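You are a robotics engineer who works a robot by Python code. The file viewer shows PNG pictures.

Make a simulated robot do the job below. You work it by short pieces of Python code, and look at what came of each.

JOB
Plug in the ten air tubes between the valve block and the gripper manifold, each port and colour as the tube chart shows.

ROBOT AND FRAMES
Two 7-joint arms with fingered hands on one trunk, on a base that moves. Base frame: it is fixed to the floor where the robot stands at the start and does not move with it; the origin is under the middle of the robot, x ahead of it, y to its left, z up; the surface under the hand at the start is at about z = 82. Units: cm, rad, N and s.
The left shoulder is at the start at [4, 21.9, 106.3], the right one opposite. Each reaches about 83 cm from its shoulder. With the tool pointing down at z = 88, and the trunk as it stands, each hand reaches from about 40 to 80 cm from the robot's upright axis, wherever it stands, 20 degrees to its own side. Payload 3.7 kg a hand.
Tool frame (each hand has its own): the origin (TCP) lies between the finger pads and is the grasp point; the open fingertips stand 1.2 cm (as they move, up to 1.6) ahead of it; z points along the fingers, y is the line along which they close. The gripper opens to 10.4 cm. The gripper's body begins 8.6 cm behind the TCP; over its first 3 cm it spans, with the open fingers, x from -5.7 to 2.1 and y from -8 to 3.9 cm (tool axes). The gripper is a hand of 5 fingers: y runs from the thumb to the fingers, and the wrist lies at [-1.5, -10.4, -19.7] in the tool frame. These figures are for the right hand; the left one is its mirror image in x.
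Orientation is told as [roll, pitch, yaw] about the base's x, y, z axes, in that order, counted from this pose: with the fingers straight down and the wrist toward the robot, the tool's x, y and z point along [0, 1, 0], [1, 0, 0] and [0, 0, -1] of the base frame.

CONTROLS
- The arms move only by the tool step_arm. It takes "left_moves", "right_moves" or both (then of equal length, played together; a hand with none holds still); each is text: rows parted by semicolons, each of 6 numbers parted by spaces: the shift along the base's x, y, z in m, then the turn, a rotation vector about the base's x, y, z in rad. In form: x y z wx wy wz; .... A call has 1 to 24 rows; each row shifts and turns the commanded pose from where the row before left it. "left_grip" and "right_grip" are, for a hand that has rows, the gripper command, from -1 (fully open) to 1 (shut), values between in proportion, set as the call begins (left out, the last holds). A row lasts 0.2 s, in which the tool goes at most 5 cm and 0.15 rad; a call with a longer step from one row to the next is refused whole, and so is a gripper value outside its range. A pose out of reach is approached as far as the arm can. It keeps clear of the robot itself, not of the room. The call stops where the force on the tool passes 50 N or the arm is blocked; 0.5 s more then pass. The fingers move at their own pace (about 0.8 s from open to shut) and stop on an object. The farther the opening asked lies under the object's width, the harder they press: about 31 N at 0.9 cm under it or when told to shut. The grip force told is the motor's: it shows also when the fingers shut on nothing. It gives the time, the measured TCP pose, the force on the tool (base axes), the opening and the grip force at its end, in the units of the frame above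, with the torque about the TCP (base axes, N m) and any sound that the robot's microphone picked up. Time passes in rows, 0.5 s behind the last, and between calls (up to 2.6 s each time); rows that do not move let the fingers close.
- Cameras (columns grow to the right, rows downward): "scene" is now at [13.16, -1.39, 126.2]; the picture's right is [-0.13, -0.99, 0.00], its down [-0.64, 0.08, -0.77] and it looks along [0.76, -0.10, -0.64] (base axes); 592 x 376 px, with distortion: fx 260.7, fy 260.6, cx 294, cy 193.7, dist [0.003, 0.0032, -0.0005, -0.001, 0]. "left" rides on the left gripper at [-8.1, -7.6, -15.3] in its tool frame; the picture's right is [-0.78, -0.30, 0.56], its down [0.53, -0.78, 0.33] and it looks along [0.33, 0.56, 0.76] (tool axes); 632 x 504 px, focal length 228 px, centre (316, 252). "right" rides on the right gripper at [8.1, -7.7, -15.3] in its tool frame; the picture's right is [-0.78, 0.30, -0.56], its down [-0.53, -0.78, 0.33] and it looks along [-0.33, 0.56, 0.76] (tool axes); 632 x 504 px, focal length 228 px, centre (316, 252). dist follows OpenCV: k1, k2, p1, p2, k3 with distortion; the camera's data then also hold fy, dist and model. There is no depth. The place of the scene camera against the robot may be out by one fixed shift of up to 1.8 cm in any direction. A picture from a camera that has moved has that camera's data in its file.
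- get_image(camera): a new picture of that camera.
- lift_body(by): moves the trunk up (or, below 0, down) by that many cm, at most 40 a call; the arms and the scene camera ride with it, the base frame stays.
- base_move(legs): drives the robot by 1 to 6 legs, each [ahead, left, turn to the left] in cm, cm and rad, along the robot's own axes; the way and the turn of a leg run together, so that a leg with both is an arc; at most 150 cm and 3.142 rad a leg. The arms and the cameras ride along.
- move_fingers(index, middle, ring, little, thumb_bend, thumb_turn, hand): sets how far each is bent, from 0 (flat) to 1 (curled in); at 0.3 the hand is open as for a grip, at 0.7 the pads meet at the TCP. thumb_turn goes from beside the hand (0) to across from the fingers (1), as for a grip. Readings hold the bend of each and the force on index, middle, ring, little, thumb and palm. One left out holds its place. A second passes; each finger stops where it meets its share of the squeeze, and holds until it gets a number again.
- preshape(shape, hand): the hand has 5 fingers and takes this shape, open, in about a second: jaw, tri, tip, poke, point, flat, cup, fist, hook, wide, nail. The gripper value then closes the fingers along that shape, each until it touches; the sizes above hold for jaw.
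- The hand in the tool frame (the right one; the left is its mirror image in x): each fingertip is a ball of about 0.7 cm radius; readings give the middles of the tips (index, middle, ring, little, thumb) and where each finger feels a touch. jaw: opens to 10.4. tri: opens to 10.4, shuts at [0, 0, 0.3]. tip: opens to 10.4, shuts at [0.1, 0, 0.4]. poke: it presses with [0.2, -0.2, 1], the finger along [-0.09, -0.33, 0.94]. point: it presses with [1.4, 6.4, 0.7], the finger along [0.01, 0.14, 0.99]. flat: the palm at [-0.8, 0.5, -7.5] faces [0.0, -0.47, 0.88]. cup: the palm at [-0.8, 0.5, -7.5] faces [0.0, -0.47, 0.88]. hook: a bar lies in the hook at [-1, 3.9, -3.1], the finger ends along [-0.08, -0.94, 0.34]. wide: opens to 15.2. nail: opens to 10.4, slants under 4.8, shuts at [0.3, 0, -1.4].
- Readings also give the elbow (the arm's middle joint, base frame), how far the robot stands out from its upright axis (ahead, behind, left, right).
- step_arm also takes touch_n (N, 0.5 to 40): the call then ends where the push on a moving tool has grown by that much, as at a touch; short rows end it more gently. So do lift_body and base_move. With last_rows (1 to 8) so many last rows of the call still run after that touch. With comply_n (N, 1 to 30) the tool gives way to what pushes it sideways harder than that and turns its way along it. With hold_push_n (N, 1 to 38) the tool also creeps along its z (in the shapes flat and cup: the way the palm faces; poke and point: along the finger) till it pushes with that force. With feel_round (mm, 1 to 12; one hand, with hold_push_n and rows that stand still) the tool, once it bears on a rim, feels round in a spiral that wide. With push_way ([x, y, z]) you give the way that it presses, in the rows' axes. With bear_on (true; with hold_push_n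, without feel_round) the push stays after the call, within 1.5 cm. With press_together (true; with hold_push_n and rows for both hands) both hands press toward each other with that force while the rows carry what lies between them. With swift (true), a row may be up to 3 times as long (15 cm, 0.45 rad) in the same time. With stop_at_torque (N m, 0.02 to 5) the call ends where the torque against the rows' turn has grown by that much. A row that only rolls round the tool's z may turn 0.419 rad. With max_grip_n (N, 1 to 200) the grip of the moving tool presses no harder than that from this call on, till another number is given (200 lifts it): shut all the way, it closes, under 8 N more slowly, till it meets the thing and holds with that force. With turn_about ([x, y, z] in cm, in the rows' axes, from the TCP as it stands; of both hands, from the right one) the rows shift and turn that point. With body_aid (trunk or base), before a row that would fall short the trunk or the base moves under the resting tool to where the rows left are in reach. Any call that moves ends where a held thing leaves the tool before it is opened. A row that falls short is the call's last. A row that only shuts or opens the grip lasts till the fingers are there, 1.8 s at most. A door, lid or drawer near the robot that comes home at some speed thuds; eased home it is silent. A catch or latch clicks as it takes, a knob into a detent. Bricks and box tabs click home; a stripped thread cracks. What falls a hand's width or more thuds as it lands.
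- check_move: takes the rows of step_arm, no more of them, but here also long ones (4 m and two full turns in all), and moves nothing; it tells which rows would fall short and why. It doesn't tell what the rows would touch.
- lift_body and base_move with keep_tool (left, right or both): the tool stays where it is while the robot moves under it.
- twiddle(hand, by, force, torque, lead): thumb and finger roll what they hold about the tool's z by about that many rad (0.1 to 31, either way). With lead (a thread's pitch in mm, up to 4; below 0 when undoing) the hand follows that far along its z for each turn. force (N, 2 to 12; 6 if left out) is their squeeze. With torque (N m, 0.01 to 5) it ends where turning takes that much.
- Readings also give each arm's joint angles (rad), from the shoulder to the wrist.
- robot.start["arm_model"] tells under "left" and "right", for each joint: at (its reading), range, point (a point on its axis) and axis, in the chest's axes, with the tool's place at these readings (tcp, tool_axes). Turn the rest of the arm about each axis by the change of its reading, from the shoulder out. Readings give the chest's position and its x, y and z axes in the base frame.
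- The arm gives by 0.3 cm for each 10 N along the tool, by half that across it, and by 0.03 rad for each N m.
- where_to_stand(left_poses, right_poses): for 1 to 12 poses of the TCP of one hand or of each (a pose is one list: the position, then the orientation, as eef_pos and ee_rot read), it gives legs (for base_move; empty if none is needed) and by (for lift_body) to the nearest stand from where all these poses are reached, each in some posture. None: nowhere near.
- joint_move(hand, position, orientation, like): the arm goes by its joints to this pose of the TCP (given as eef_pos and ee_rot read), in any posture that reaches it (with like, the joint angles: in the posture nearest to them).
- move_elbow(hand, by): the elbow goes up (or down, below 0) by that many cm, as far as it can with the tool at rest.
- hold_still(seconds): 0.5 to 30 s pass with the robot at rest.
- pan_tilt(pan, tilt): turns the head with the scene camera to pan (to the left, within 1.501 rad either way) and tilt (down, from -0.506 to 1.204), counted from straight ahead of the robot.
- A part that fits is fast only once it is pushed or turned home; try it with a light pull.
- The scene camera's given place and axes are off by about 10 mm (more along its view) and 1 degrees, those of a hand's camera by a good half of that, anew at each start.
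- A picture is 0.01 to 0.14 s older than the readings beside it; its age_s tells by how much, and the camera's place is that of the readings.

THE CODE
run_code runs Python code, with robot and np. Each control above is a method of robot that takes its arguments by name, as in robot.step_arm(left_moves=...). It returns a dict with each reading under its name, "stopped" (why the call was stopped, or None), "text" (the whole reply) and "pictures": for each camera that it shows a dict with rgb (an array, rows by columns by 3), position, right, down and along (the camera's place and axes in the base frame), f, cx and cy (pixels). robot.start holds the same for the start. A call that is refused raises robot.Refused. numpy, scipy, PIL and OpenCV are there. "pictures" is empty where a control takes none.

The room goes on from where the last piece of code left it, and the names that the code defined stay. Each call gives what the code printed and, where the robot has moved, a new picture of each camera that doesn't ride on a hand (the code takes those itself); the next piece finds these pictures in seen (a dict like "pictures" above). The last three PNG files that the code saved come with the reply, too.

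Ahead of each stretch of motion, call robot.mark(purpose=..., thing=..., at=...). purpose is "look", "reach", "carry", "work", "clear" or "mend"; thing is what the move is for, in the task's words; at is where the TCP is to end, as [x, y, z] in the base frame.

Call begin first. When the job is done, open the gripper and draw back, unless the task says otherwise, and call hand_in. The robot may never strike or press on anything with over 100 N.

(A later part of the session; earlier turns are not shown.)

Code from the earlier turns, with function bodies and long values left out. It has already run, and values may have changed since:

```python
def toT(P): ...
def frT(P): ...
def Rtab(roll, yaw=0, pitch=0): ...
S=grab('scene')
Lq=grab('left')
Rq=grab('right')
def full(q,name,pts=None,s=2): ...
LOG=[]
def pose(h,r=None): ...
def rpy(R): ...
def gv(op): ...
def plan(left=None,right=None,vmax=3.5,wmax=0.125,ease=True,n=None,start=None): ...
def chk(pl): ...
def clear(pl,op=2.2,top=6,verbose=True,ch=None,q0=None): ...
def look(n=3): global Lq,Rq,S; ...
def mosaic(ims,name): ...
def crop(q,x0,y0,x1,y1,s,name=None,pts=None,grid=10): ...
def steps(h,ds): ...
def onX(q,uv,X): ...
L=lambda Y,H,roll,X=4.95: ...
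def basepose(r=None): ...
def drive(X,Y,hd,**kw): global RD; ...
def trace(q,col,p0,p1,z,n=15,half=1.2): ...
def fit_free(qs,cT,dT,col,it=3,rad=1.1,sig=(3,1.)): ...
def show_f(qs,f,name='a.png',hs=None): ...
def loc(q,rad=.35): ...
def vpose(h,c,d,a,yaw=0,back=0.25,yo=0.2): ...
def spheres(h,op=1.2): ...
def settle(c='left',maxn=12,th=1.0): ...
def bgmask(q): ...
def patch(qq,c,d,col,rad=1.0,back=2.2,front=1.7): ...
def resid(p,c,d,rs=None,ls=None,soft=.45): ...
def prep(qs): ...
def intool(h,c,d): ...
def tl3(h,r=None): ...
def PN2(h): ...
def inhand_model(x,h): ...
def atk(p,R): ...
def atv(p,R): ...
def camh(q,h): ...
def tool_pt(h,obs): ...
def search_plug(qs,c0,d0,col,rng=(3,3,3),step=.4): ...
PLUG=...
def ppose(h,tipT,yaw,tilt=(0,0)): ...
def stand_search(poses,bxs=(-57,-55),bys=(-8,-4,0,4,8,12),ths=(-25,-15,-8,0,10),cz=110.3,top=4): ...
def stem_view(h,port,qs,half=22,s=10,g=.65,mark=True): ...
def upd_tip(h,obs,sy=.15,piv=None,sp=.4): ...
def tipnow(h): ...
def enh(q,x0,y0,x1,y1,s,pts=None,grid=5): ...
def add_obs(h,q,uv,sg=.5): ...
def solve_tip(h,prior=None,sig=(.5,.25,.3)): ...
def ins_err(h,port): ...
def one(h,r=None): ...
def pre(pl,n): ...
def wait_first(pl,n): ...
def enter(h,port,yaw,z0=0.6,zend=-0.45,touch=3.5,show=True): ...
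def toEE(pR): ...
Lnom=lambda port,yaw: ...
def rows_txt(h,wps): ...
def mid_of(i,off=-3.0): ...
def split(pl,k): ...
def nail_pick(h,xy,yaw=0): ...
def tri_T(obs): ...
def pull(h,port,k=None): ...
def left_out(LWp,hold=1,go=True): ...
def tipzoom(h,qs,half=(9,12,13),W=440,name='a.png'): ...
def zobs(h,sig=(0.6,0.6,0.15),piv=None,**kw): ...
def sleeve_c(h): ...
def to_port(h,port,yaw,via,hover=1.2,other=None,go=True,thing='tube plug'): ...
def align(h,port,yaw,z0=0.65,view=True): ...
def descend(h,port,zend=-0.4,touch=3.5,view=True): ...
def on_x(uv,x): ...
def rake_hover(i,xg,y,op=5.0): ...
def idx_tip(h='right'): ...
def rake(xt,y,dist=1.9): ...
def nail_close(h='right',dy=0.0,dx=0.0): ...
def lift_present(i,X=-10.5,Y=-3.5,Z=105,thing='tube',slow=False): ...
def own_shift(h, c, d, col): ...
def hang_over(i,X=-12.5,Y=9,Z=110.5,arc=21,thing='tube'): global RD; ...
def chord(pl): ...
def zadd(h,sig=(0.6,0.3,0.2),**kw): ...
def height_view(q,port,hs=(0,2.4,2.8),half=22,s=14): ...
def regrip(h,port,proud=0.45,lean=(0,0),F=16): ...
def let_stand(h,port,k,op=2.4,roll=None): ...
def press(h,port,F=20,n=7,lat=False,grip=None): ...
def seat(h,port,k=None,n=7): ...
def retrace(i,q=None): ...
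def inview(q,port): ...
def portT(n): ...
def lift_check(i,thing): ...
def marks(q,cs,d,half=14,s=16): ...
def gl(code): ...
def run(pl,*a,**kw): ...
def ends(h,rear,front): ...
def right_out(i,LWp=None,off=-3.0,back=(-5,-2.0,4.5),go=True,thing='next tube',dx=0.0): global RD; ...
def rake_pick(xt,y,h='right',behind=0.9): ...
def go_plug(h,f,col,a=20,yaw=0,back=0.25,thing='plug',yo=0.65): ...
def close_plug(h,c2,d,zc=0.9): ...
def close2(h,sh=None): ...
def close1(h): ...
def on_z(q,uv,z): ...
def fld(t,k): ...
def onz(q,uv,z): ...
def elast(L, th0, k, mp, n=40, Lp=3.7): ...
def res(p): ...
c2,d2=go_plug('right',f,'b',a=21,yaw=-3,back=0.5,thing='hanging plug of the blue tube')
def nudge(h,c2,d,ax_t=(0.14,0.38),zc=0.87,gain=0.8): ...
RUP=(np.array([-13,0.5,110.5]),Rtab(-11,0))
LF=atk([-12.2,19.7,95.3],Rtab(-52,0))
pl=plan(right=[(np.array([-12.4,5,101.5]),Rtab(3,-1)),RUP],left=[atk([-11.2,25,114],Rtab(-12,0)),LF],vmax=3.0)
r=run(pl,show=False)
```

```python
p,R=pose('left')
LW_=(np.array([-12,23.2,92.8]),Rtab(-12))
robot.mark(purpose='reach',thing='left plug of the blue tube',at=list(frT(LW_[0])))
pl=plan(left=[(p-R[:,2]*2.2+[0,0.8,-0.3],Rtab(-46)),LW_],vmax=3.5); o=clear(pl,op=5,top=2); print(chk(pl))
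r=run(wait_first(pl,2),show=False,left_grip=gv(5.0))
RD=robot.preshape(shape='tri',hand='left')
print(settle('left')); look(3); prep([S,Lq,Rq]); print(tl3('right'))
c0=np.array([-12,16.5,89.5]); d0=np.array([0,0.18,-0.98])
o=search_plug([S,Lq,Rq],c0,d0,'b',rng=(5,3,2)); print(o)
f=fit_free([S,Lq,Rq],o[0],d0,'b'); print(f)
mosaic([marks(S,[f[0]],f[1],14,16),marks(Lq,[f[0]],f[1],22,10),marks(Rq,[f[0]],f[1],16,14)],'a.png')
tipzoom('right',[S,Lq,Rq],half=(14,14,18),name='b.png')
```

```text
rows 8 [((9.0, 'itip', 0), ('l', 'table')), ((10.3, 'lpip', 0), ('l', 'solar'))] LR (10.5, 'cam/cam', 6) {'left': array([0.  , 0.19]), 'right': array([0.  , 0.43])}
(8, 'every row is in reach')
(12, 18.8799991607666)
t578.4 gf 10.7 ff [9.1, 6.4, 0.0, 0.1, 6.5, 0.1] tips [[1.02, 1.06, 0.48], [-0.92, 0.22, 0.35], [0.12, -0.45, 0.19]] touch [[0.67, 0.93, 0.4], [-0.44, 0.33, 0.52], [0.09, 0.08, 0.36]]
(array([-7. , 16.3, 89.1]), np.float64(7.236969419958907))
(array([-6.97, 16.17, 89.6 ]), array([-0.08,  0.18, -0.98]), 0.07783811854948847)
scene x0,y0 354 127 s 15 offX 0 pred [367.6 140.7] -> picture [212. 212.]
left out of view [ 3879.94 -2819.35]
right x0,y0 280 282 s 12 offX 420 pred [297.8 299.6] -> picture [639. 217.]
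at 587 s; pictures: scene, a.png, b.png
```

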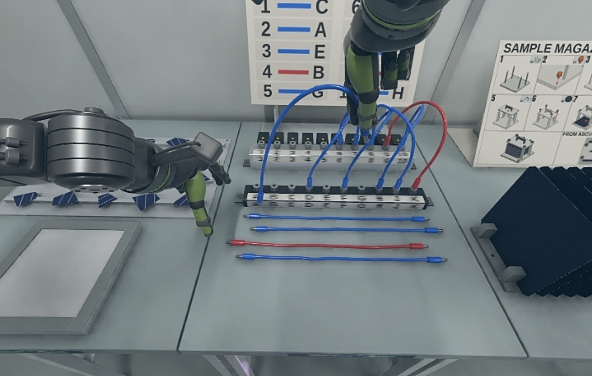

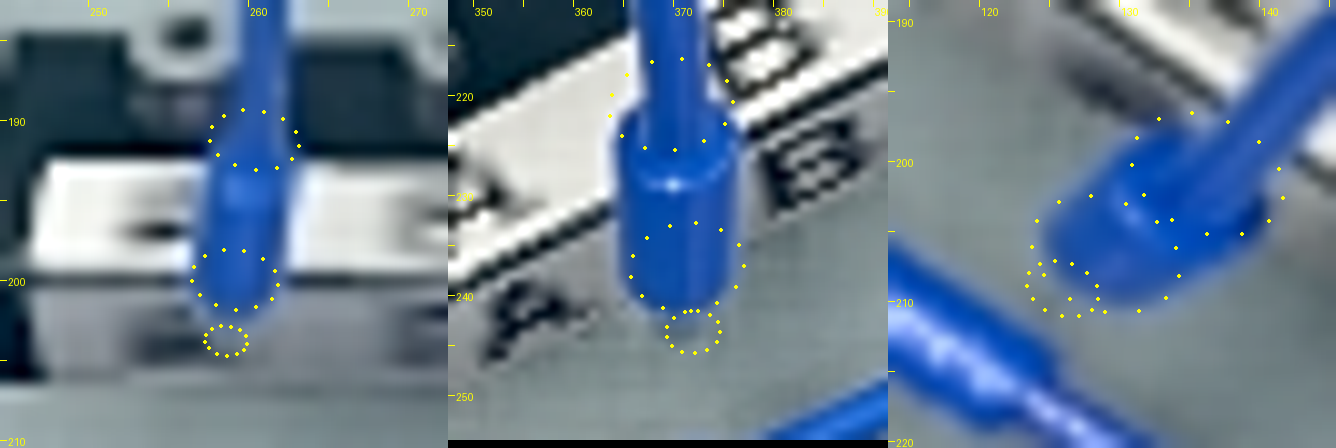

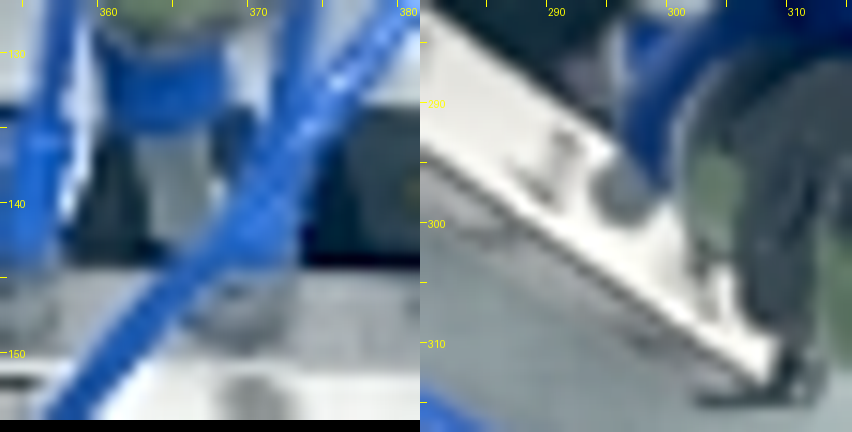

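```python
zobs('right',scene=(178,207,0.5),right=(625,192,0.3)); print(PLUG['right'])
print(settle('left')); look(3); prep([S,Lq,Rq])
f=fit_free([S,Lq,Rq],f[0],f[1],'b'); print(f)
mosaic([marks(S,[f[0]],f[1],14,16),marks(Lq,[f[0]],f[1],22,10),marks(Rq,[f[0]],f[1],16,14)],'a.png')
```

```text
right tip [-0.26 -0.25  3.12] sd [0.04 0.05 0.09] d [-0.13 -0.31  0.94] res [ 1.3  0.3 -0.4 -0.4  0.4 -0.2 -1.2] | world [-13.17  -0.17 107.45]
{'tip': array([-0.26, -0.25,  3.12]), 'd': array([-0.13, -0.31,  0.94]), 'piv': array([0.12, 0.63, 0.43])}
(9, 5.880000114440918)
(array([-7.13, 16.07, 89.63]), array([-0.11,  0.18, -0.98]), 0.08261575698829393)
at 597 s; pictures: a.png
```

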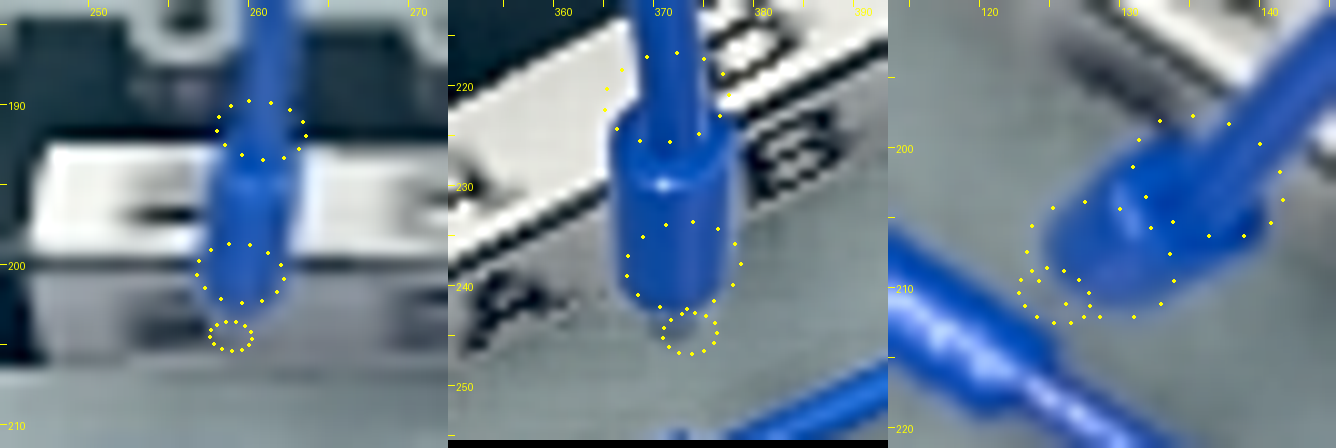

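```python
c_,d_=ends('left',[(S,(260.5,193.0)),(Lq,(372.0,225.3)),(Rq,(134.7,204.0))],[(S,(259.5,201.5)),(Lq,(372.3,238.3)),(Rq,(129.8,208.0))])
print(c_,d_)
d_=0.5*d_+0.5*np.array([0.04,0.16,-0.985]); d_/=np.linalg.norm(d_)
gp=vpose('left',c_,d_,20,yaw=0,back=0.5,yo=0.5); print(gp[0],rpy(gp[1]))
clear(plan(left=[gp],n=3),op=3.8,top=3)[0]['LR']
```

```text
[0.3 0.7 0.5] [0.2 0.4 0.2] len 2.78
centre [-6.22  4.83  4.94] dir [0.35 0.1  0.93]; axis at z=.35: [-7.95  4.33], -4.93 from centre; a=20.6
[-7.07 16.13 89.2 ] [ 0.11  0.15 -0.98]
[-7.63 16.12 90.  ] [-11.04  -4.15  -0.65]
rows 3 [((4.7, 'mdip', 3), ('l', 'man')), ((4.9, 'mdip', 3), ('l', 'mports')), ((6.7, 'mdip', 3), ('l', 'table'))] LR (8.2, 'cam/ttip', 3) {'left': array([0.  , 0.19]), 'right': array([0.  , 0.43])}
at 597 s; pictures: none, as the robot has not moved
```

```python
f=(c_,d_,0)
c2,d2=go_plug('left',f,'b',a=20,yaw=0,back=0.5,thing='left plug of the blue tube',yo=0.5)
```

```text
[-7.63 16.04 90.01] [-11.04  -4.15  -0.65]
rows 6 [((4.1, 'mdip', 4), ('l', 'man')), ((4.5, 'mdip', 4), ('l', 'mports')), ((6.2, 'mdip', 4), ('l', 'table'))] LR (8.1, 'cam/ttip', 6) {'left': array([0.  , 0.19]), 'right': array([0.  , 0.43])}
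t601.9 left p [-7.74 15.88 89.92] F [0.3, -0.2, 0.4] mean None ff [0.1, 0.0, 0.0, 0.0, 0.0, 0.1] stop  {}
own cam shift px 2.6 -0.2 score 1.09 tool [-0.2  -0.07  0.07]
centre [0.2  0.55 0.77] dir [0.34 0.01 0.94]; axis at z=.35: [0.04 0.55], -0.45 from centre; a=20.1
at 608 s; pictures: scene, a.png
```

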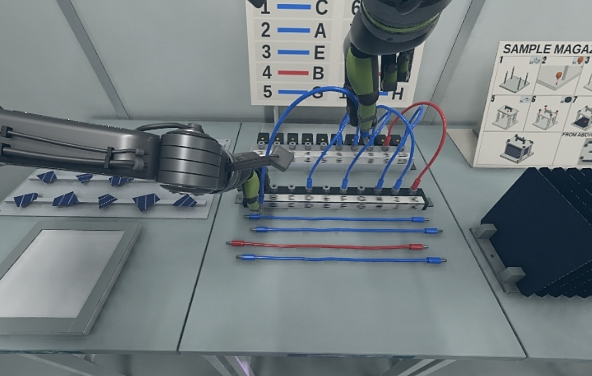

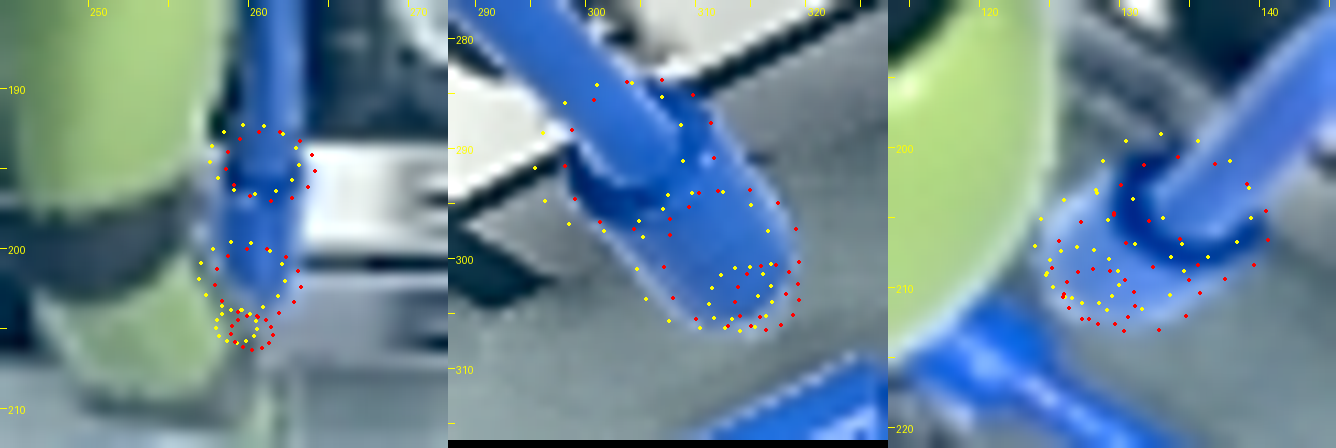

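```python
nudge('left',c2,d2,gain=1.0)
close1('left')
```

```text
shift [-0.13  0.17 -0.1 ]
centre [0.37 0.37 0.98] dir [0.34 0.01 0.94]; axis at z=.35: [0.14 0.36], -0.67 from centre; a=20.1
t614.5 gf 11.7 ff [2.7, 5.6, 0.0, 0.0, 9.5, 0.0] tips [[-0.95, 0.5, 0.39], [0.95, 0.59, 0.46], [0.01, -1.08, 0.37]] touch [[-0.51, 0.15, 0.58], [0.47, 0.42, 0.8], [0.06, -0.61, 0.46]]
sleeve at [ 0.05 -0.01  0.61]
scene x0,y0 254 199 s 24 offX 0 pred [263.4 207.8] -> picture [238. 222.]
right x0,y0 117 203 s 15 offX 432 pred [131.1 216.9] -> picture [652. 215.]
left x0,y0 303 286 s 10 offX 852 pred [325.4 308.3] -> picture [1081.  228.]
at 618 s; pictures: scene, a.png
```

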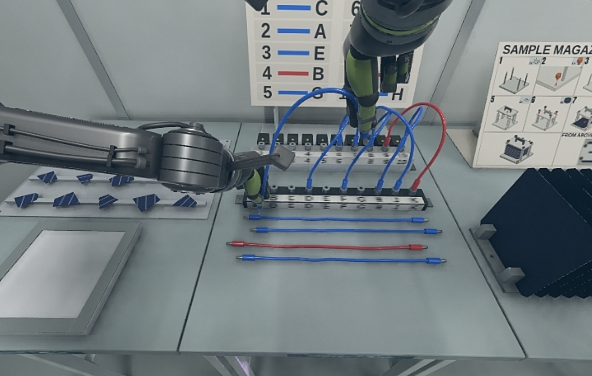

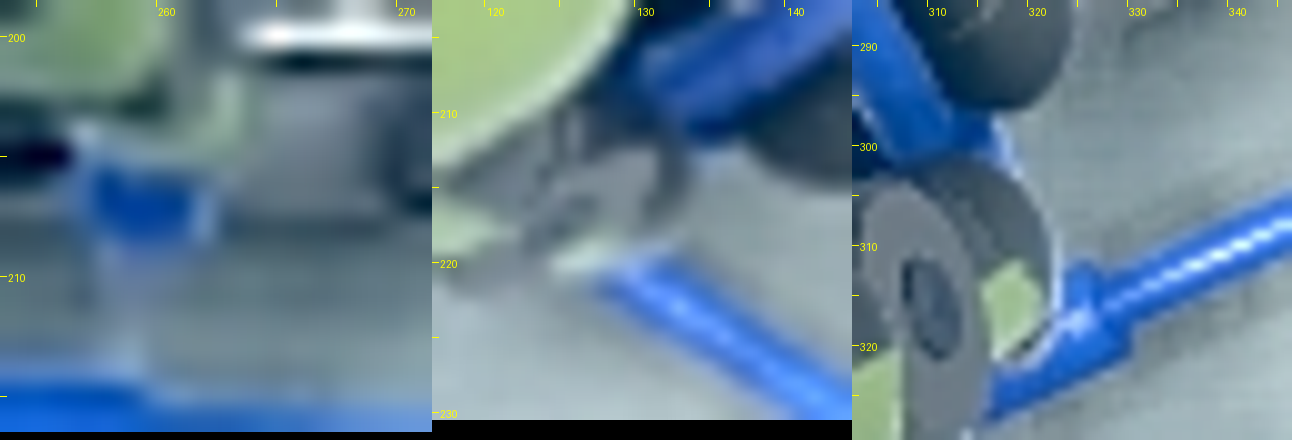

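```python
look(4); prep([S,Lq,Rq]); print(tl3('left'))
mosaic([enh(S,245,188,275,222,14),enh(Lq,290,275,335,325,10),enh(Rq,105,190,150,235,10)],'a.png')
p,R=pose('left'); print(p,rpy(R))
```

```text
t614.5 gf 11.7 ff [2.7, 5.6, 0.0, 0.0, 9.5, 0.0] tips [[-0.95, 0.5, 0.39], [0.95, 0.59, 0.46], [0.01, -1.08, 0.37]] touch [[-0.51, 0.15, 0.58], [0.47, 0.42, 0.8], [0.06, -0.61, 0.46]]
[-7.6  15.72 90.21] [-11.12  -3.72  -0.6 ]
at 620 s; pictures: a.png
```

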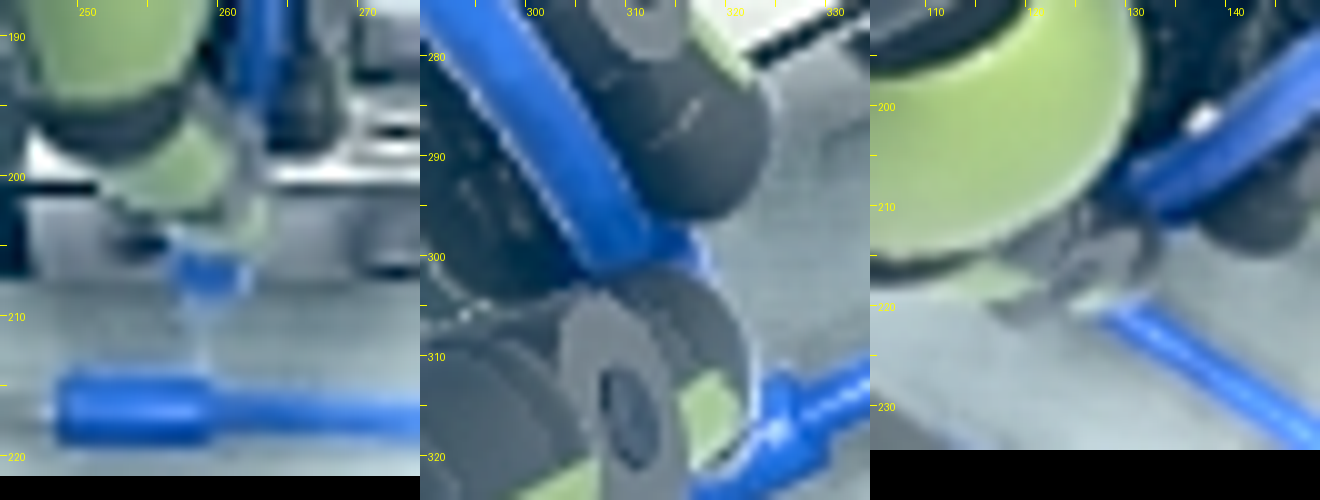

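```python
robot.mark(purpose='mend',thing='grip on the left plug',at=list(frT(pose('left')[0]+[0,0,-0.5])))
p,R=pose('left'); dW=d2
r=run(steps('left',[[0,0,0],dW*0.25,dW*0.25,[0,0,0]]),show=False,left_grip=gv(2.8)); one('left',r)
print(settle('left')); look(3); prep([S,Lq,Rq])
c3=own_shift('left',c2,d2,'b'); print(intool('left',c3,d2))
mosaic([marks(S,[c2,c3],d2,14,16),marks(Lq,[c2,c3],d2,20,11),marks(Rq,[c2,c3],d2,16,14)],'a.png')
```

```text
t621.5 left p [-7.55 15.81 89.74] F [0.0, 0.5, 0.0] mean None ff [0.0, 0.0, 0.0, 0.1, 0.0, 0.0] stop  {}
(10, 5.079999923706055)
own cam shift px 4.6 1.0 score 1.09 tool [-0.31 -0.23  0.11]
centre [-0.08  0.14  0.69] dir [0.34 0.01 0.94]; axis at z=.35: [-0.21  0.14], -0.36 from centre; a=20.1
at 630 s; pictures: scene, a.png
```

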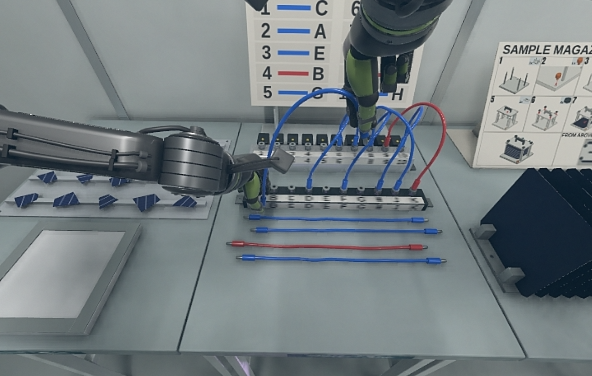

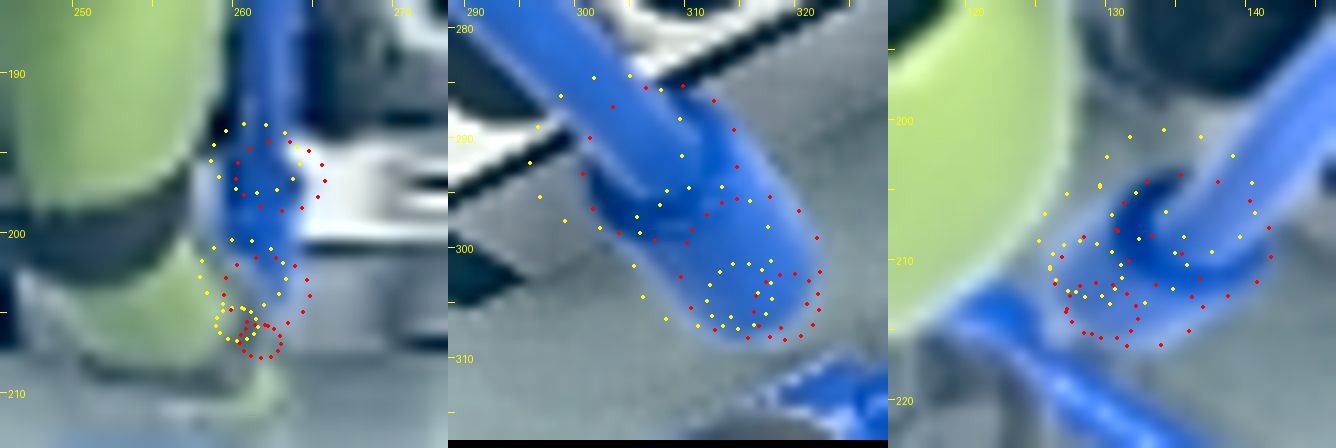

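```python
A,ra=tri_T([(S,(261.9,197.2)),(Lq,(308.3,292.5)),(Rq,(136.0,207.8))]); A=toT(A); print(A,ra)
c3=A+d2*1.2; print(intool('left',c3,d2))
A2_,ra=tri_T([(S,(261.9,197.2)),(Rq,(136.0,207.8))]); print(toT(A2_),ra)
mosaic([marks(S,[c3],d2,14,16),marks(Lq,[c3],d2,20,11),marks(Rq,[c3],d2,16,14)],'a.png')
```

```text
[-7.19 15.62 89.73] [0.46617170485768633, 0.6157339476657583, 0.43248108772981236]
centre [0.23 0.37 1.2 ] dir [0.34 0.01 0.94]; axis at z=.35: [-0.08  0.36], -0.90 from centre; a=20.1
[-7.25 15.62 89.83] [0.3327667962210423, 0.6632657037630598]
at 630 s; pictures: a.png
```

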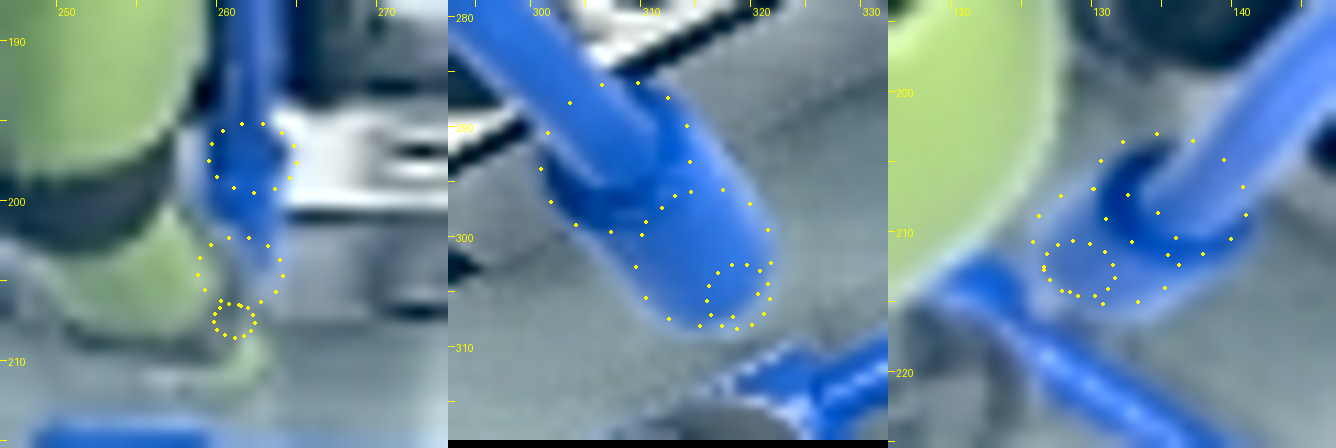

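```python
nudge('left',c3,d2,zc=0.75,gain=1.0)
close1('left'); print(tl3('right'))
```

```text
shift [-0.06 -0.01  0.45]
centre [0.16 0.3  0.72] dir [0.34 0.01 0.94]; axis at z=.35: [0.02 0.3 ], -0.39 from centre; a=20.1
t635.4 gf 9.0 ff [4.5, 5.3, 0.1, 0.0, 7.9, 0.0] tips [[-0.83, 0.75, 0.35], [0.87, 0.71, 0.35], [0.01, -0.98, 0.31]] touch [[-0.6, 0.48, 0.27], [0.47, 0.38, 0.79], [-0.09, -0.41, 0.35]]
sleeve at [-0.09  0.18  0.47]
scene x0,y0 255 201 s 24 offX 0 pred [263.5 210.2] -> picture [216. 232.]
right x0,y0 116 204 s 15 offX 432 pred [130.4 218.1] -> picture [656. 219.]
left x0,y0 302 285 s 10 offX 852 pred [324.1 307.3] -> picture [1078.  228.]
t635.4 gf 11.0 ff [9.5, 6.7, 0.0, 0.1, 6.3, 0.1] tips [[1.02, 1.06, 0.48], [-0.92, 0.22, 0.35], [0.14, -0.42, 0.11]] touch [[0.69, 0.92, 0.4], [-0.38, 0.41, 0.52], [0.14, 0.11, 0.35]]
at 639 s; pictures: scene, a.png
```

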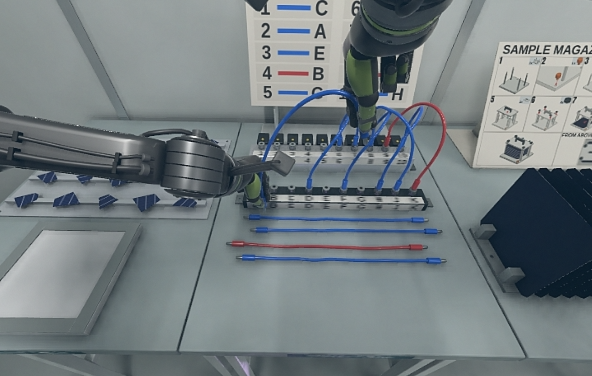

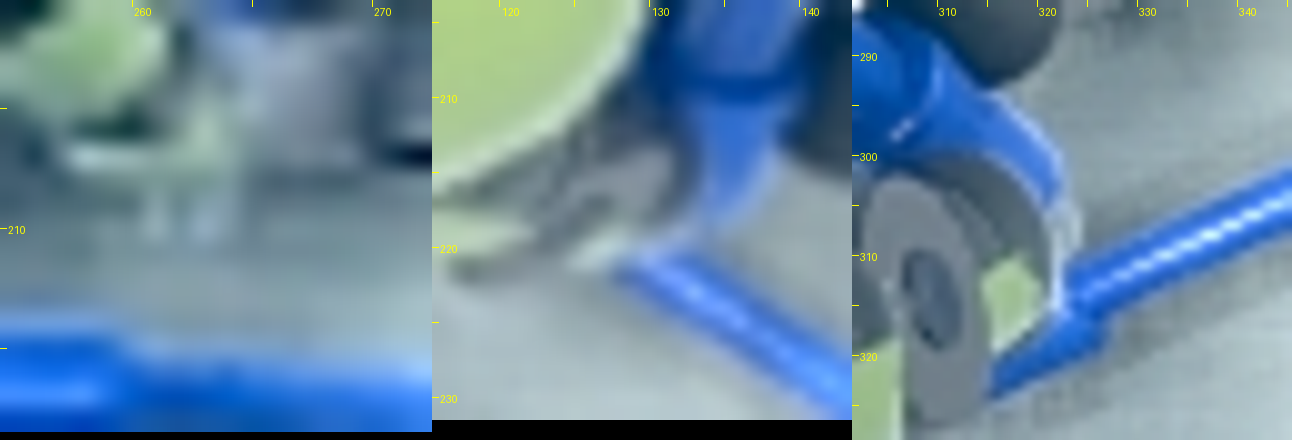

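```python
print(tl3('left',Lq['rd']))
RD=robot.move_fingers(ring=1.0,hand='left'); print(tl3('left'))
look(3); prep([S,Lq,Rq]); tipzoom('left',[S,Rq,Lq],half=(9,14,16))
```

```text
Traceback (most recent call last):
  File "code289", line 1, in <module>
    print(tl3('left',Lq['rd']))
          ~~~^^^^^^^^^^^^^^^^^
  File "code63", line 4, in tl3
    r=r or RD;return 't%.1f gf %.1f ff %s tips %s touch %s'%(r['time_s'],r[h+'_grip_force'],r[h+'_finger forces'],[r[h+'_fingertips'][i] for i in (0,1,4)],[t for t in r.get(h+'_touch',[]) if t])
                                                             ~^^^^^^^^^^
KeyError: 'time_s'
at 639 s; pictures: none, as the robot has not moved
```

```python
RD=robot.move_fingers(ring=1.0,hand='left'); print(tl3('left'))
look(3); prep([S,Lq,Rq]); tipzoom('left',[S,Rq,Lq],half=(9,14,16))
```

```text
t642.7 gf 9.0 ff [7.0, 5.8, 0.1, 0.0, 6.3, 0.0] tips [[-1.0, 1.13, 0.51], [0.93, 0.43, 0.29], [-0.03, -0.59, 0.21]] touch [[-0.65, 0.77, 0.38], [0.4, 0.2, 0.45], [-0.11, -0.1, 0.35]]
scene x0,y0 255 201 s 24 offX 0 pred [263.5 210.2] -> picture [216. 232.]
right x0,y0 116 204 s 15 offX 432 pred [130.5 218.2] -> picture [657. 220.]
left x0,y0 308 291 s 13 offX 852 pred [324.1 307.3] -> picture [1068.  218.]
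at 646 s; pictures: scene, a.png
```

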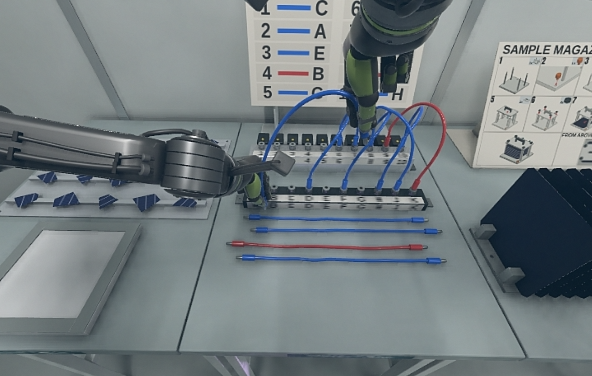

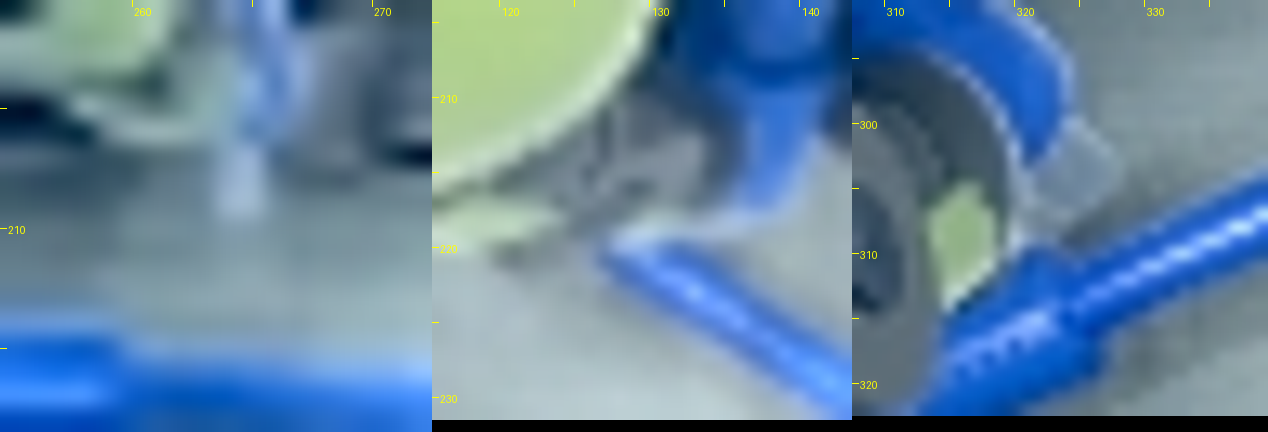

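```python
print(RD['left_bend'],RD['right_bend'])
for j,t in enumerate(LOG):
    if 'snap' in t or (j+1<len(LOG) and 'snap' in LOG[j+1]):
        for h in ('left','right'):
            z=toT(eval(fld(t,h+'_eef_pos')))
            if float(fld(t,h+'_grip_force'))>1 and ((h=='left' and z[0]>10) or (h=='right' and abs(z[0])<2 and z[2]<90)):
                tp=eval(fld(t,h+'_fingertips'))
                print(j,'snap' in t,h[0],np.round(z,1),fld(t,h+'_shape'),fld(t,h+'_bend'),fld(t,h+'_finger forces'),tp[0],tp[1],tp[4])
```

```text
[0.65, 0.71, 1.0, 1.0, 0.69, 1.0] [0.65, 0.71, 1.0, 1.0, 0.72, 1.0]
72 False l [ 12.6 -17.8  90.4] fingers [0.71, 0.66, 1.0, 1.0, 0.71, 1.0] [11.1, 11.1, 0.1, 0.1, 5.9, 0.1] [-0.83, 0.09, 0.26] [0.84, 0.98, 0.55] [0.09, -0.72, 0.13]
73 True l [ 12.6 -17.8  89.6] fingers [0.71, 0.67, 1.0, 1.0, 0.71, 1.0] [12.0, 13.4, 0.1, 0.0, 6.6, 0.1] [-0.82, -0.15, 0.35] [0.84, 0.98, 0.55] [0.09, -0.72, 0.13]
79 False r [-0.2 -9.8 88.7] tri [0.7, 0.71, 1.0, 1.0, 0.69, 1.0] [3.2, 7.5, 0.0, 0.0, 9.4, 0.0] [0.91, 0.18, 0.43] [-0.82, 0.35, 0.28] [0.4, -0.69, 0.2]
80 True r [-0.2 -9.8 87.8] tri [0.71, 0.72, 1.0, 1.0, 0.69, 1.0] [3.4, 9.9, 0.0, 0.1, 12.3, 0.1] [0.99, 0.1, 0.39] [-0.85, 0.12, 0.18] [0.4, -0.69, 0.2]
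101 False l [12.6 -9.8 91.6] tri [0.7, 0.67, 1.0, 1.0, 0.69, 1.0] [9.0, 12.7, 0.0, 0.0, 9.3, 0.1] [-0.86, 0.52, 0.37] [0.94, 0.98, 0.5] [-0.03, -0.63, 0.24]
102 True l [12.6 -9.8 90.4] tri [0.71, 0.68, 1.0, 1.0, 0.69, 1.0] [5.9, 11.8, 0.0, 0.1, 11.9, 0.0] [-0.9, 0.46, 0.27] [0.94, 0.98, 0.5] [-0.03, -0.63, 0.24]
109 False r [-0.3 -1.8 88.4] tri [0.71, 0.68, 1.0, 1.0, 0.71, 1.0] [6.8, 16.4, 0.0, 0.0, 12.5, 0.0] [0.77, 0.22, 0.4] [-0.86, 0.9, 0.38] [0.24, -0.5, 0.17]
110 True r [-0.2 -1.7 87.9] tri [0.71, 0.69, 1.0, 1.0, 0.71, 1.0] [8.0, 18.5, 0.0, 0.0, 14.0, 0.0] [0.77, 0.22, 0.4] [-0.86, 0.9, 0.38] [0.4, -0.52, 0.15]
142 False l [ 12.8 -13.8  90.8] tri [0.72, 0.66, 1.0, 1.0, 0.7, 1.0] [11.9, 19.6, 0.0, 0.0, 18.9, 0.1] [-0.85, 0.1, 0.21] [0.72, 1.14, 0.49] [-0.03, -0.7, 0.26]
143 True l [ 12.8 -13.9  90.4] tri [0.72, 0.66, 1.0, 1.0, 0.7, 1.0] [12.2, 20.5, 0.1, 0.1, 19.4, 0.0] [-0.74, 0.01, 0.24] [0.72, 1.14, 0.49] [-0.03, -0.7, 0.26]
152 False r [ -0.1 -18.   88.5] tri [0.71, 0.68, 1.0, 1.0, 0.68, 1.0] [8.9, 13.7, 0.0, 0.0, 10.4, 0.0] [0.85, 0.28, 0.36] [-0.85, 0.88, 0.43] [-0.01, -0.78, 0.23]
153 True r [ -0.3 -18.   87.7] tri [0.71, 0.69, 1.0, 1.0, 0.68, 1.0] [9.0, 15.3, 0.0, 0.0, 14.4, 0.0] [0.78, 0.16, 0.32] [-0.85, 0.88, 0.43] [-0.01, -0.78, 0.23]
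176 False l [12.3 -5.6 91.5] tri [0.72, 0.66, 1.0, 1.0, 0.69, 1.0] [5.8, 10.5, 0.1, 0.1, 5.3, 0.0] [-0.86, 0.08, 0.26] [1.01, 1.14, 0.51] [-0.23, -0.53, 0.17]
177 True l [12.4 -5.8 90.1] tri [0.72, 0.67, 1.0, 1.0, 0.71, 1.0] [8.2, 15.2, 0.0, 0.1, 12.4, 0.1] [-0.83, 0.07, 0.27] [0.85, 1.08, 0.4] [-0.09, -0.46, 0.14]
181 False r [ -0.2 -14.2  89.2] tri [0.67, 0.72, 1.0, 1.0, 0.68, 1.0] [9.3, 7.4, 0.0, 0.0, 9.4, 0.0] [1.01, 0.81, 0.52] [-0.87, 0.15, 0.1] [-0.06, -0.76, 0.23]
182 True r [ -0.2 -14.   87.8] tri [0.67, 0.73, 1.0, 1.0, 0.68, 1.0] [9.9, 8.3, 0.1, 0.0, 12.2, 0.0] [1.01, 0.81, 0.52] [-0.88, -0.2, 0.01] [0.01, -0.71, 0.18]
213 False l [12.9 -1.7 91.4] fingers [0.68, 0.68, 1.0, 1.0, 0.68, 1.0] [6.0, 4.7, 0.1, 0.0, 8.7, 0.0] [-0.77, 1.11, 0.47] [0.75, 0.79, 0.61] [0.06, -0.9, 0.21]
214 True l [12.8 -1.5 89.8] fingers [0.68, 0.68, 1.0, 1.0, 0.67, 1.0] [6.3, 7.8, 0.1, 0.0, 10.4, 0.0] [-0.77, 1.11, 0.47] [0.83, 0.82, 0.48] [-0.22, -0.85, 0.23]
218 False r [-0.4  6.  88.9] fingers [0.7, 0.66, 1.0, 1.0, 0.69, 1.0] [6.3, 9.4, 0.0, 0.1, 8.1, 0.0] [0.72, 0.54, 0.31] [-0.9, 1.08, 0.45] [0.11, -0.66, 0.21]
219 True r [-0.5  6.  87.7] fingers [0.7, 0.66, 1.0, 1.0, 0.68, 1.0] [7.5, 10.5, 0.0, 0.1, 11.8, 0.0] [0.72, 0.54, 0.31] [-0.9, 1.08, 0.45] [0.05, -0.61, 0.1]
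at 646 s; pictures: none, as the robot has not moved
```

```python
zobs('left',scene=(242,193,0.4),left=(1078,172,0.3)); print(PLUG['left'])
RWP=(np.array([-8.5,-1,91.8]),Rtab(10,-5))
via=[(np.array([-4,14,97.]),Rtab(-10,-12)),(np.array([6,8.5,99.]),Rtab(-10,-26)),ppose('left',portT(5)+[-0.8,1.0,4.2],-30)]
oth=[(np.array([-12.5,-2.5,107.]),Rtab(0,-2)),(np.array([-10,-2.5,100.]),Rtab(8,-4)),RWP]
pl=to_port('left',5,-30,via,hover=1.0,other=oth,go=False); print(chord(pl),chk(pl))
for a,b in zip(pl['left'],pl['right']): print(a[0],b[0])
```

```text
left tip [0.27 0.08 3.19] sd [0.07 0.06 0.13] d [ 0.14 -0.13  0.98] res [-0.2  1.3 -0.1 -0.3 -0.4  0.3 -0.7] | world [-7.18 15.43 86.1 ]
{'tip': array([0.27, 0.08, 3.19]), 'd': array([ 0.14, -0.13,  0.98]), 'piv': array([-0.14,  0.46,  0.39])}
pose [12.67  2.42 92.52] [ -8.28  -7.55 -29.45]
rows 11 [((2.8, 'ttip', 11), ('l', 'vports')), ((3.7, 'lmcp', 11), ('l', 'chart')), ((3.8, 'itip', 11), ('l', 'sol'))] LR (7.0, 'cam/cam', 4) {'left': array([0.  , 0.37]), 'right': array([0.  , 0.43])}
[27. 25. 24. 22. 20. 20. 20. 20. 21. 21. 22. 22.] (11, 'every row is in reach')
[-7.46 15.79 89.27] [-12.92   0.62 110.45]
[-7.12 15.63 90.95] [-12.89  -0.31 109.85]
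[-6.26 15.19 93.7 ] [-12.76  -1.7  108.68]
[-4.59 14.31 96.54] [-12.52  -2.5  107.1 ]
[-1.79 12.87 97.86] [-11.88  -2.5  104.97]
[ 1.21 11.33 98.53] [-11.02  -2.5  102.9 ]
[ 4.19  9.66 98.92] [-10.23  -2.5  100.79]
[ 7.03  7.75 98.89] [-9.67 -2.44 98.62]
[ 9.55  5.66 97.88] [-9.2  -2.14 96.44]
[11.65  3.66 96.06] [-8.81 -1.66 94.28]
[12.48  2.71 93.85] [-8.59 -1.24 92.66]
[12.67  2.42 92.52] [-8.5 -1.  91.8]
at 650 s; pictures: scene
```

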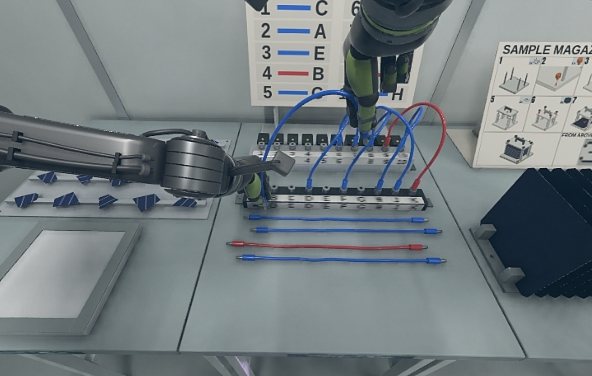

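```python
r=to_port('left',5,-30,via,hover=1.0,other=oth,thing='blue tube plug'); full(S,'b.png',s=2)
```

```text
pose [12.67  2.42 92.52] [ -8.28  -7.55 -29.45]
rows 11 [((2.8, 'ttip', 11), ('l', 'vports')), ((3.7, 'lmcp', 11), ('l', 'chart')), ((3.8, 'itip', 11), ('l', 'sol'))] LR (7.0, 'cam/cam', 4) {'left': array([0.  , 0.37]), 'right': array([0.  , 0.43])}
t656.4 left p [12.58  2.37 92.46] F [-0.1, 0.4, 0.2] mean None ff [7.9, 5.6, 0.1, 0.1, 6.1, 0.1] stop  {}
t656.4 gf 10.1 ff [7.9, 5.6, 0.1, 0.1, 6.1, 0.1] tips [[-1.0, 1.13, 0.51], [0.95, 0.26, 0.36], [-0.05, -0.56, 0.03]] touch [[-0.71, 0.88, 0.5], [0.4, 0.53, 0.27], [-0.14, 0.08, 0.16]]
t656.4 gf 10.2 ff [9.0, 6.0, 0.0, 0.1, 6.2, 0.0] tips [[1.02, 1.06, 0.48], [-0.92, 0.05, 0.46], [0.14, -0.42, 0.11]] touch [[0.67, 0.85, 0.38], [-0.44, 0.48, 0.42], [0.12, 0.14, 0.2]]
err [-0.08 -0.07  0.95]
scene x0,y0 315 131 s 24 offX 0 pred [323.6 139.8] -> picture [219. 224.]
right x0,y0 310 134 s 18 offX 432 pred [322.  145.9] -> picture [658. 223.]
left x0,y0 313 291 s 16 offX 864 pred [326.3 304.4] -> picture [1084.  222.]
at 660 s; pictures: scene, a.png, b.png
```

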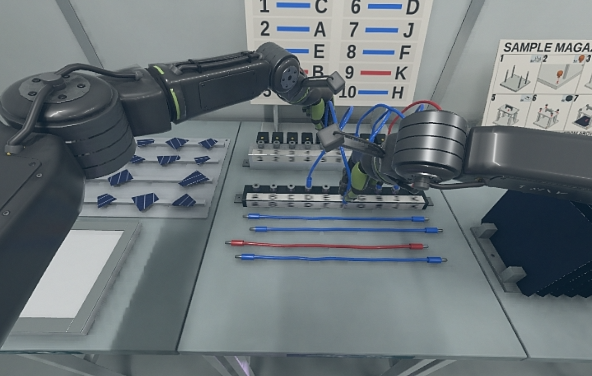

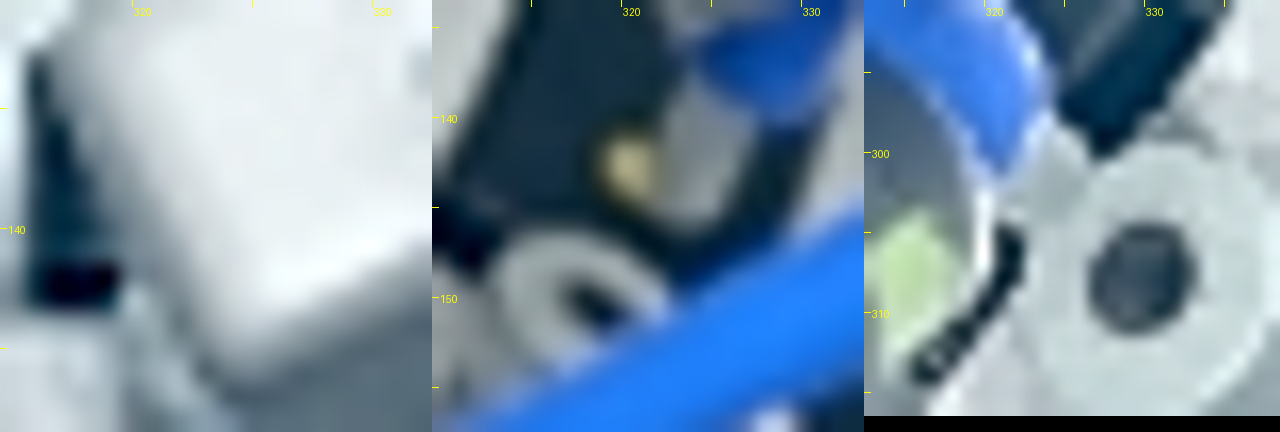

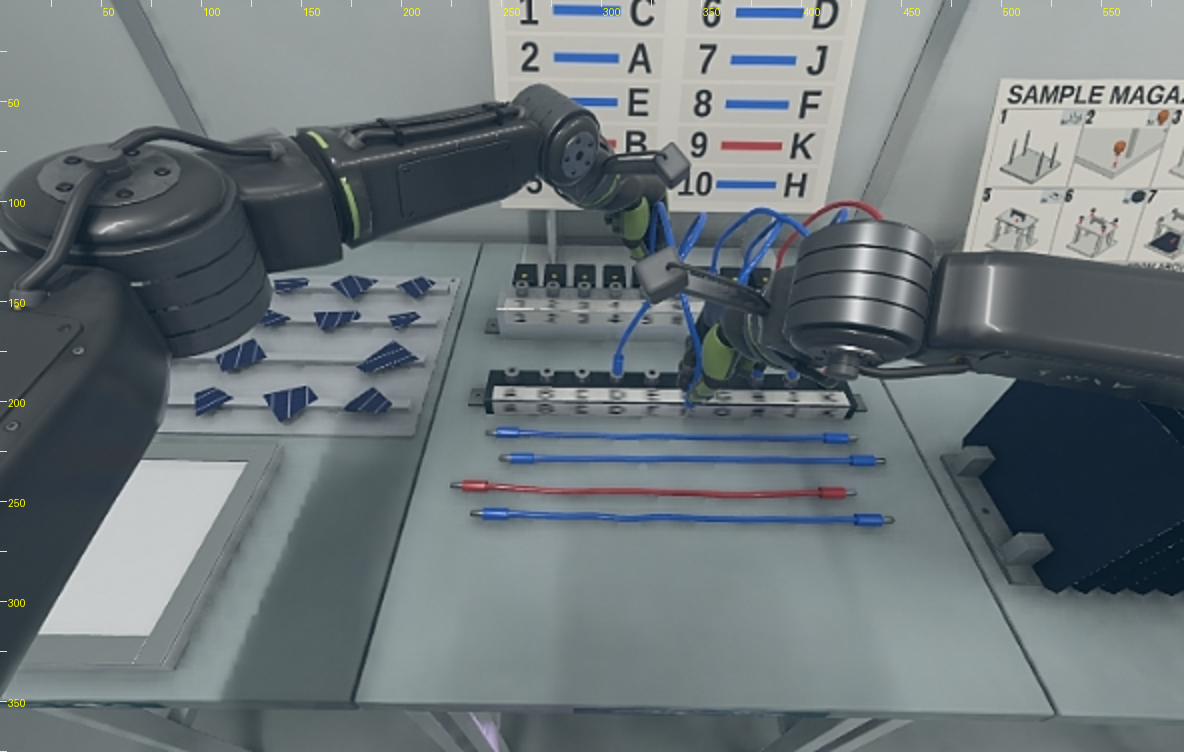

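```python
zobs('left',sig=(0.5,0.5,0.4),right=(692,188,0.35),left=(1047,172,0.5)); print(ins_err('left',5),PLUG['left'])
p,R=pose('left'); print(R@PLUG['left']['d'])
c=p+R@PLUG['left']['tip']-R@PLUG['left']['d']*2.3
mosaic([marks(Rq,[c],R@PLUG['left']['d'],18,12),marks(Lq,[c],R@PLUG['left']['d'],22,10)],'a.png')
```

```text
left tip [0.28 0.33 2.95] sd [0.07 0.08 0.1 ] d [ 0.17 -0.12  0.98] res [-0.9 -0.6  0.8 -0.7  0.   0.5 -0.6] | world [13.14  1.87 89.57]
[ 0.13 -0.13  1.21] {'tip': array([0.28, 0.33, 2.95]), 'd': array([ 0.17, -0.12,  0.98]), 'piv': array([-0.17,  0.64,  0.31])}
[ 0.03  0.01 -1.  ]
at 660 s; pictures: a.png
```

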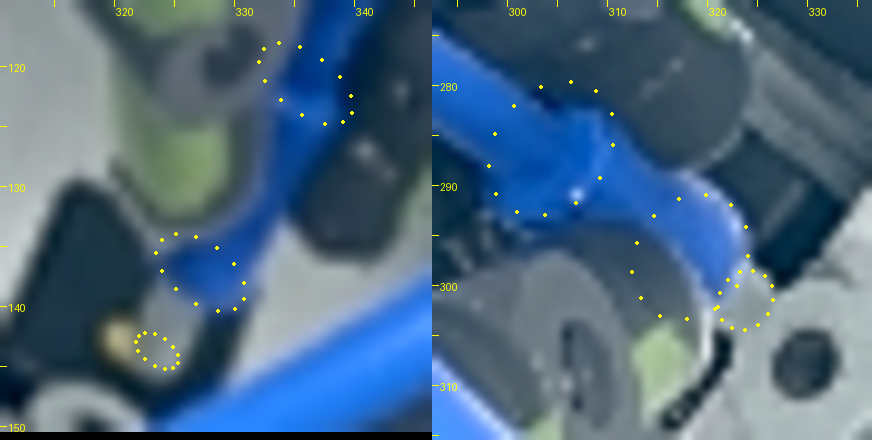

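```python
robot.mark(purpose='work',thing='blue tube plug into valve port 5',at=list(frT(pose('left')[0]+[-0.1,0.1,-2.3])))
def descend2(h,port,zend=-0.45,touch=3.5,g=0.7):
    e=ins_err(h,port)
    n=int(np.ceil((e[2]-0.2-zend)/0.27))
    pl=steps(h,[[-e[0]*g,-e[1]*g,-0.2]]+[[0,0,-(e[2]-0.2-zend)/n]]*n)
    r=run(pl,touch_n=touch,show=False)
    one(h,r); print('err',ins_err(h,port)); print(tl3(h))
    p,R=pose(h); print('sleeve rel port',p+R@sleeve_c(h)-portT(port))
    look(3); prep([S,Lq,Rq]); tipzoom(h,[S,Rq,Lq] if h=='left' else [S,Lq,Rq],half=(9,13,14))
    return r
r=descend2('left',5)
```

```text
t662.0 left p [12.61  2.46 91.15] F [-0.8, 0.6, 2.9] mean None ff [8.0, 5.9, 0.0, 0.0, 7.1, 0.1] stop  {}
err [ 0.16 -0.04 -0.09]
t662.0 gf 10.7 ff [8.0, 5.9, 0.0, 0.0, 7.1, 0.1] tips [[-1.0, 1.13, 0.51], [0.95, 0.26, 0.36], [-0.04, -0.36, 0.05]] touch [[-0.72, 0.91, 0.31], [0.43, 0.5, 0.41], [-0.11, 0.12, 0.19]]
sleeve rel port [ 0.12 -0.06  2.61]
scene x0,y0 314 134 s 24 offX 0 pred [323.1 142.7] -> picture [231. 221.]
right x0,y0 306 138 s 16 offX 432 pred [319.2 150.9] -> picture [650. 214.]
left x0,y0 308 287 s 15 offX 848 pred [322.5 301.2] -> picture [1072.  221.]
at 666 s; pictures: scene, a.png
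```

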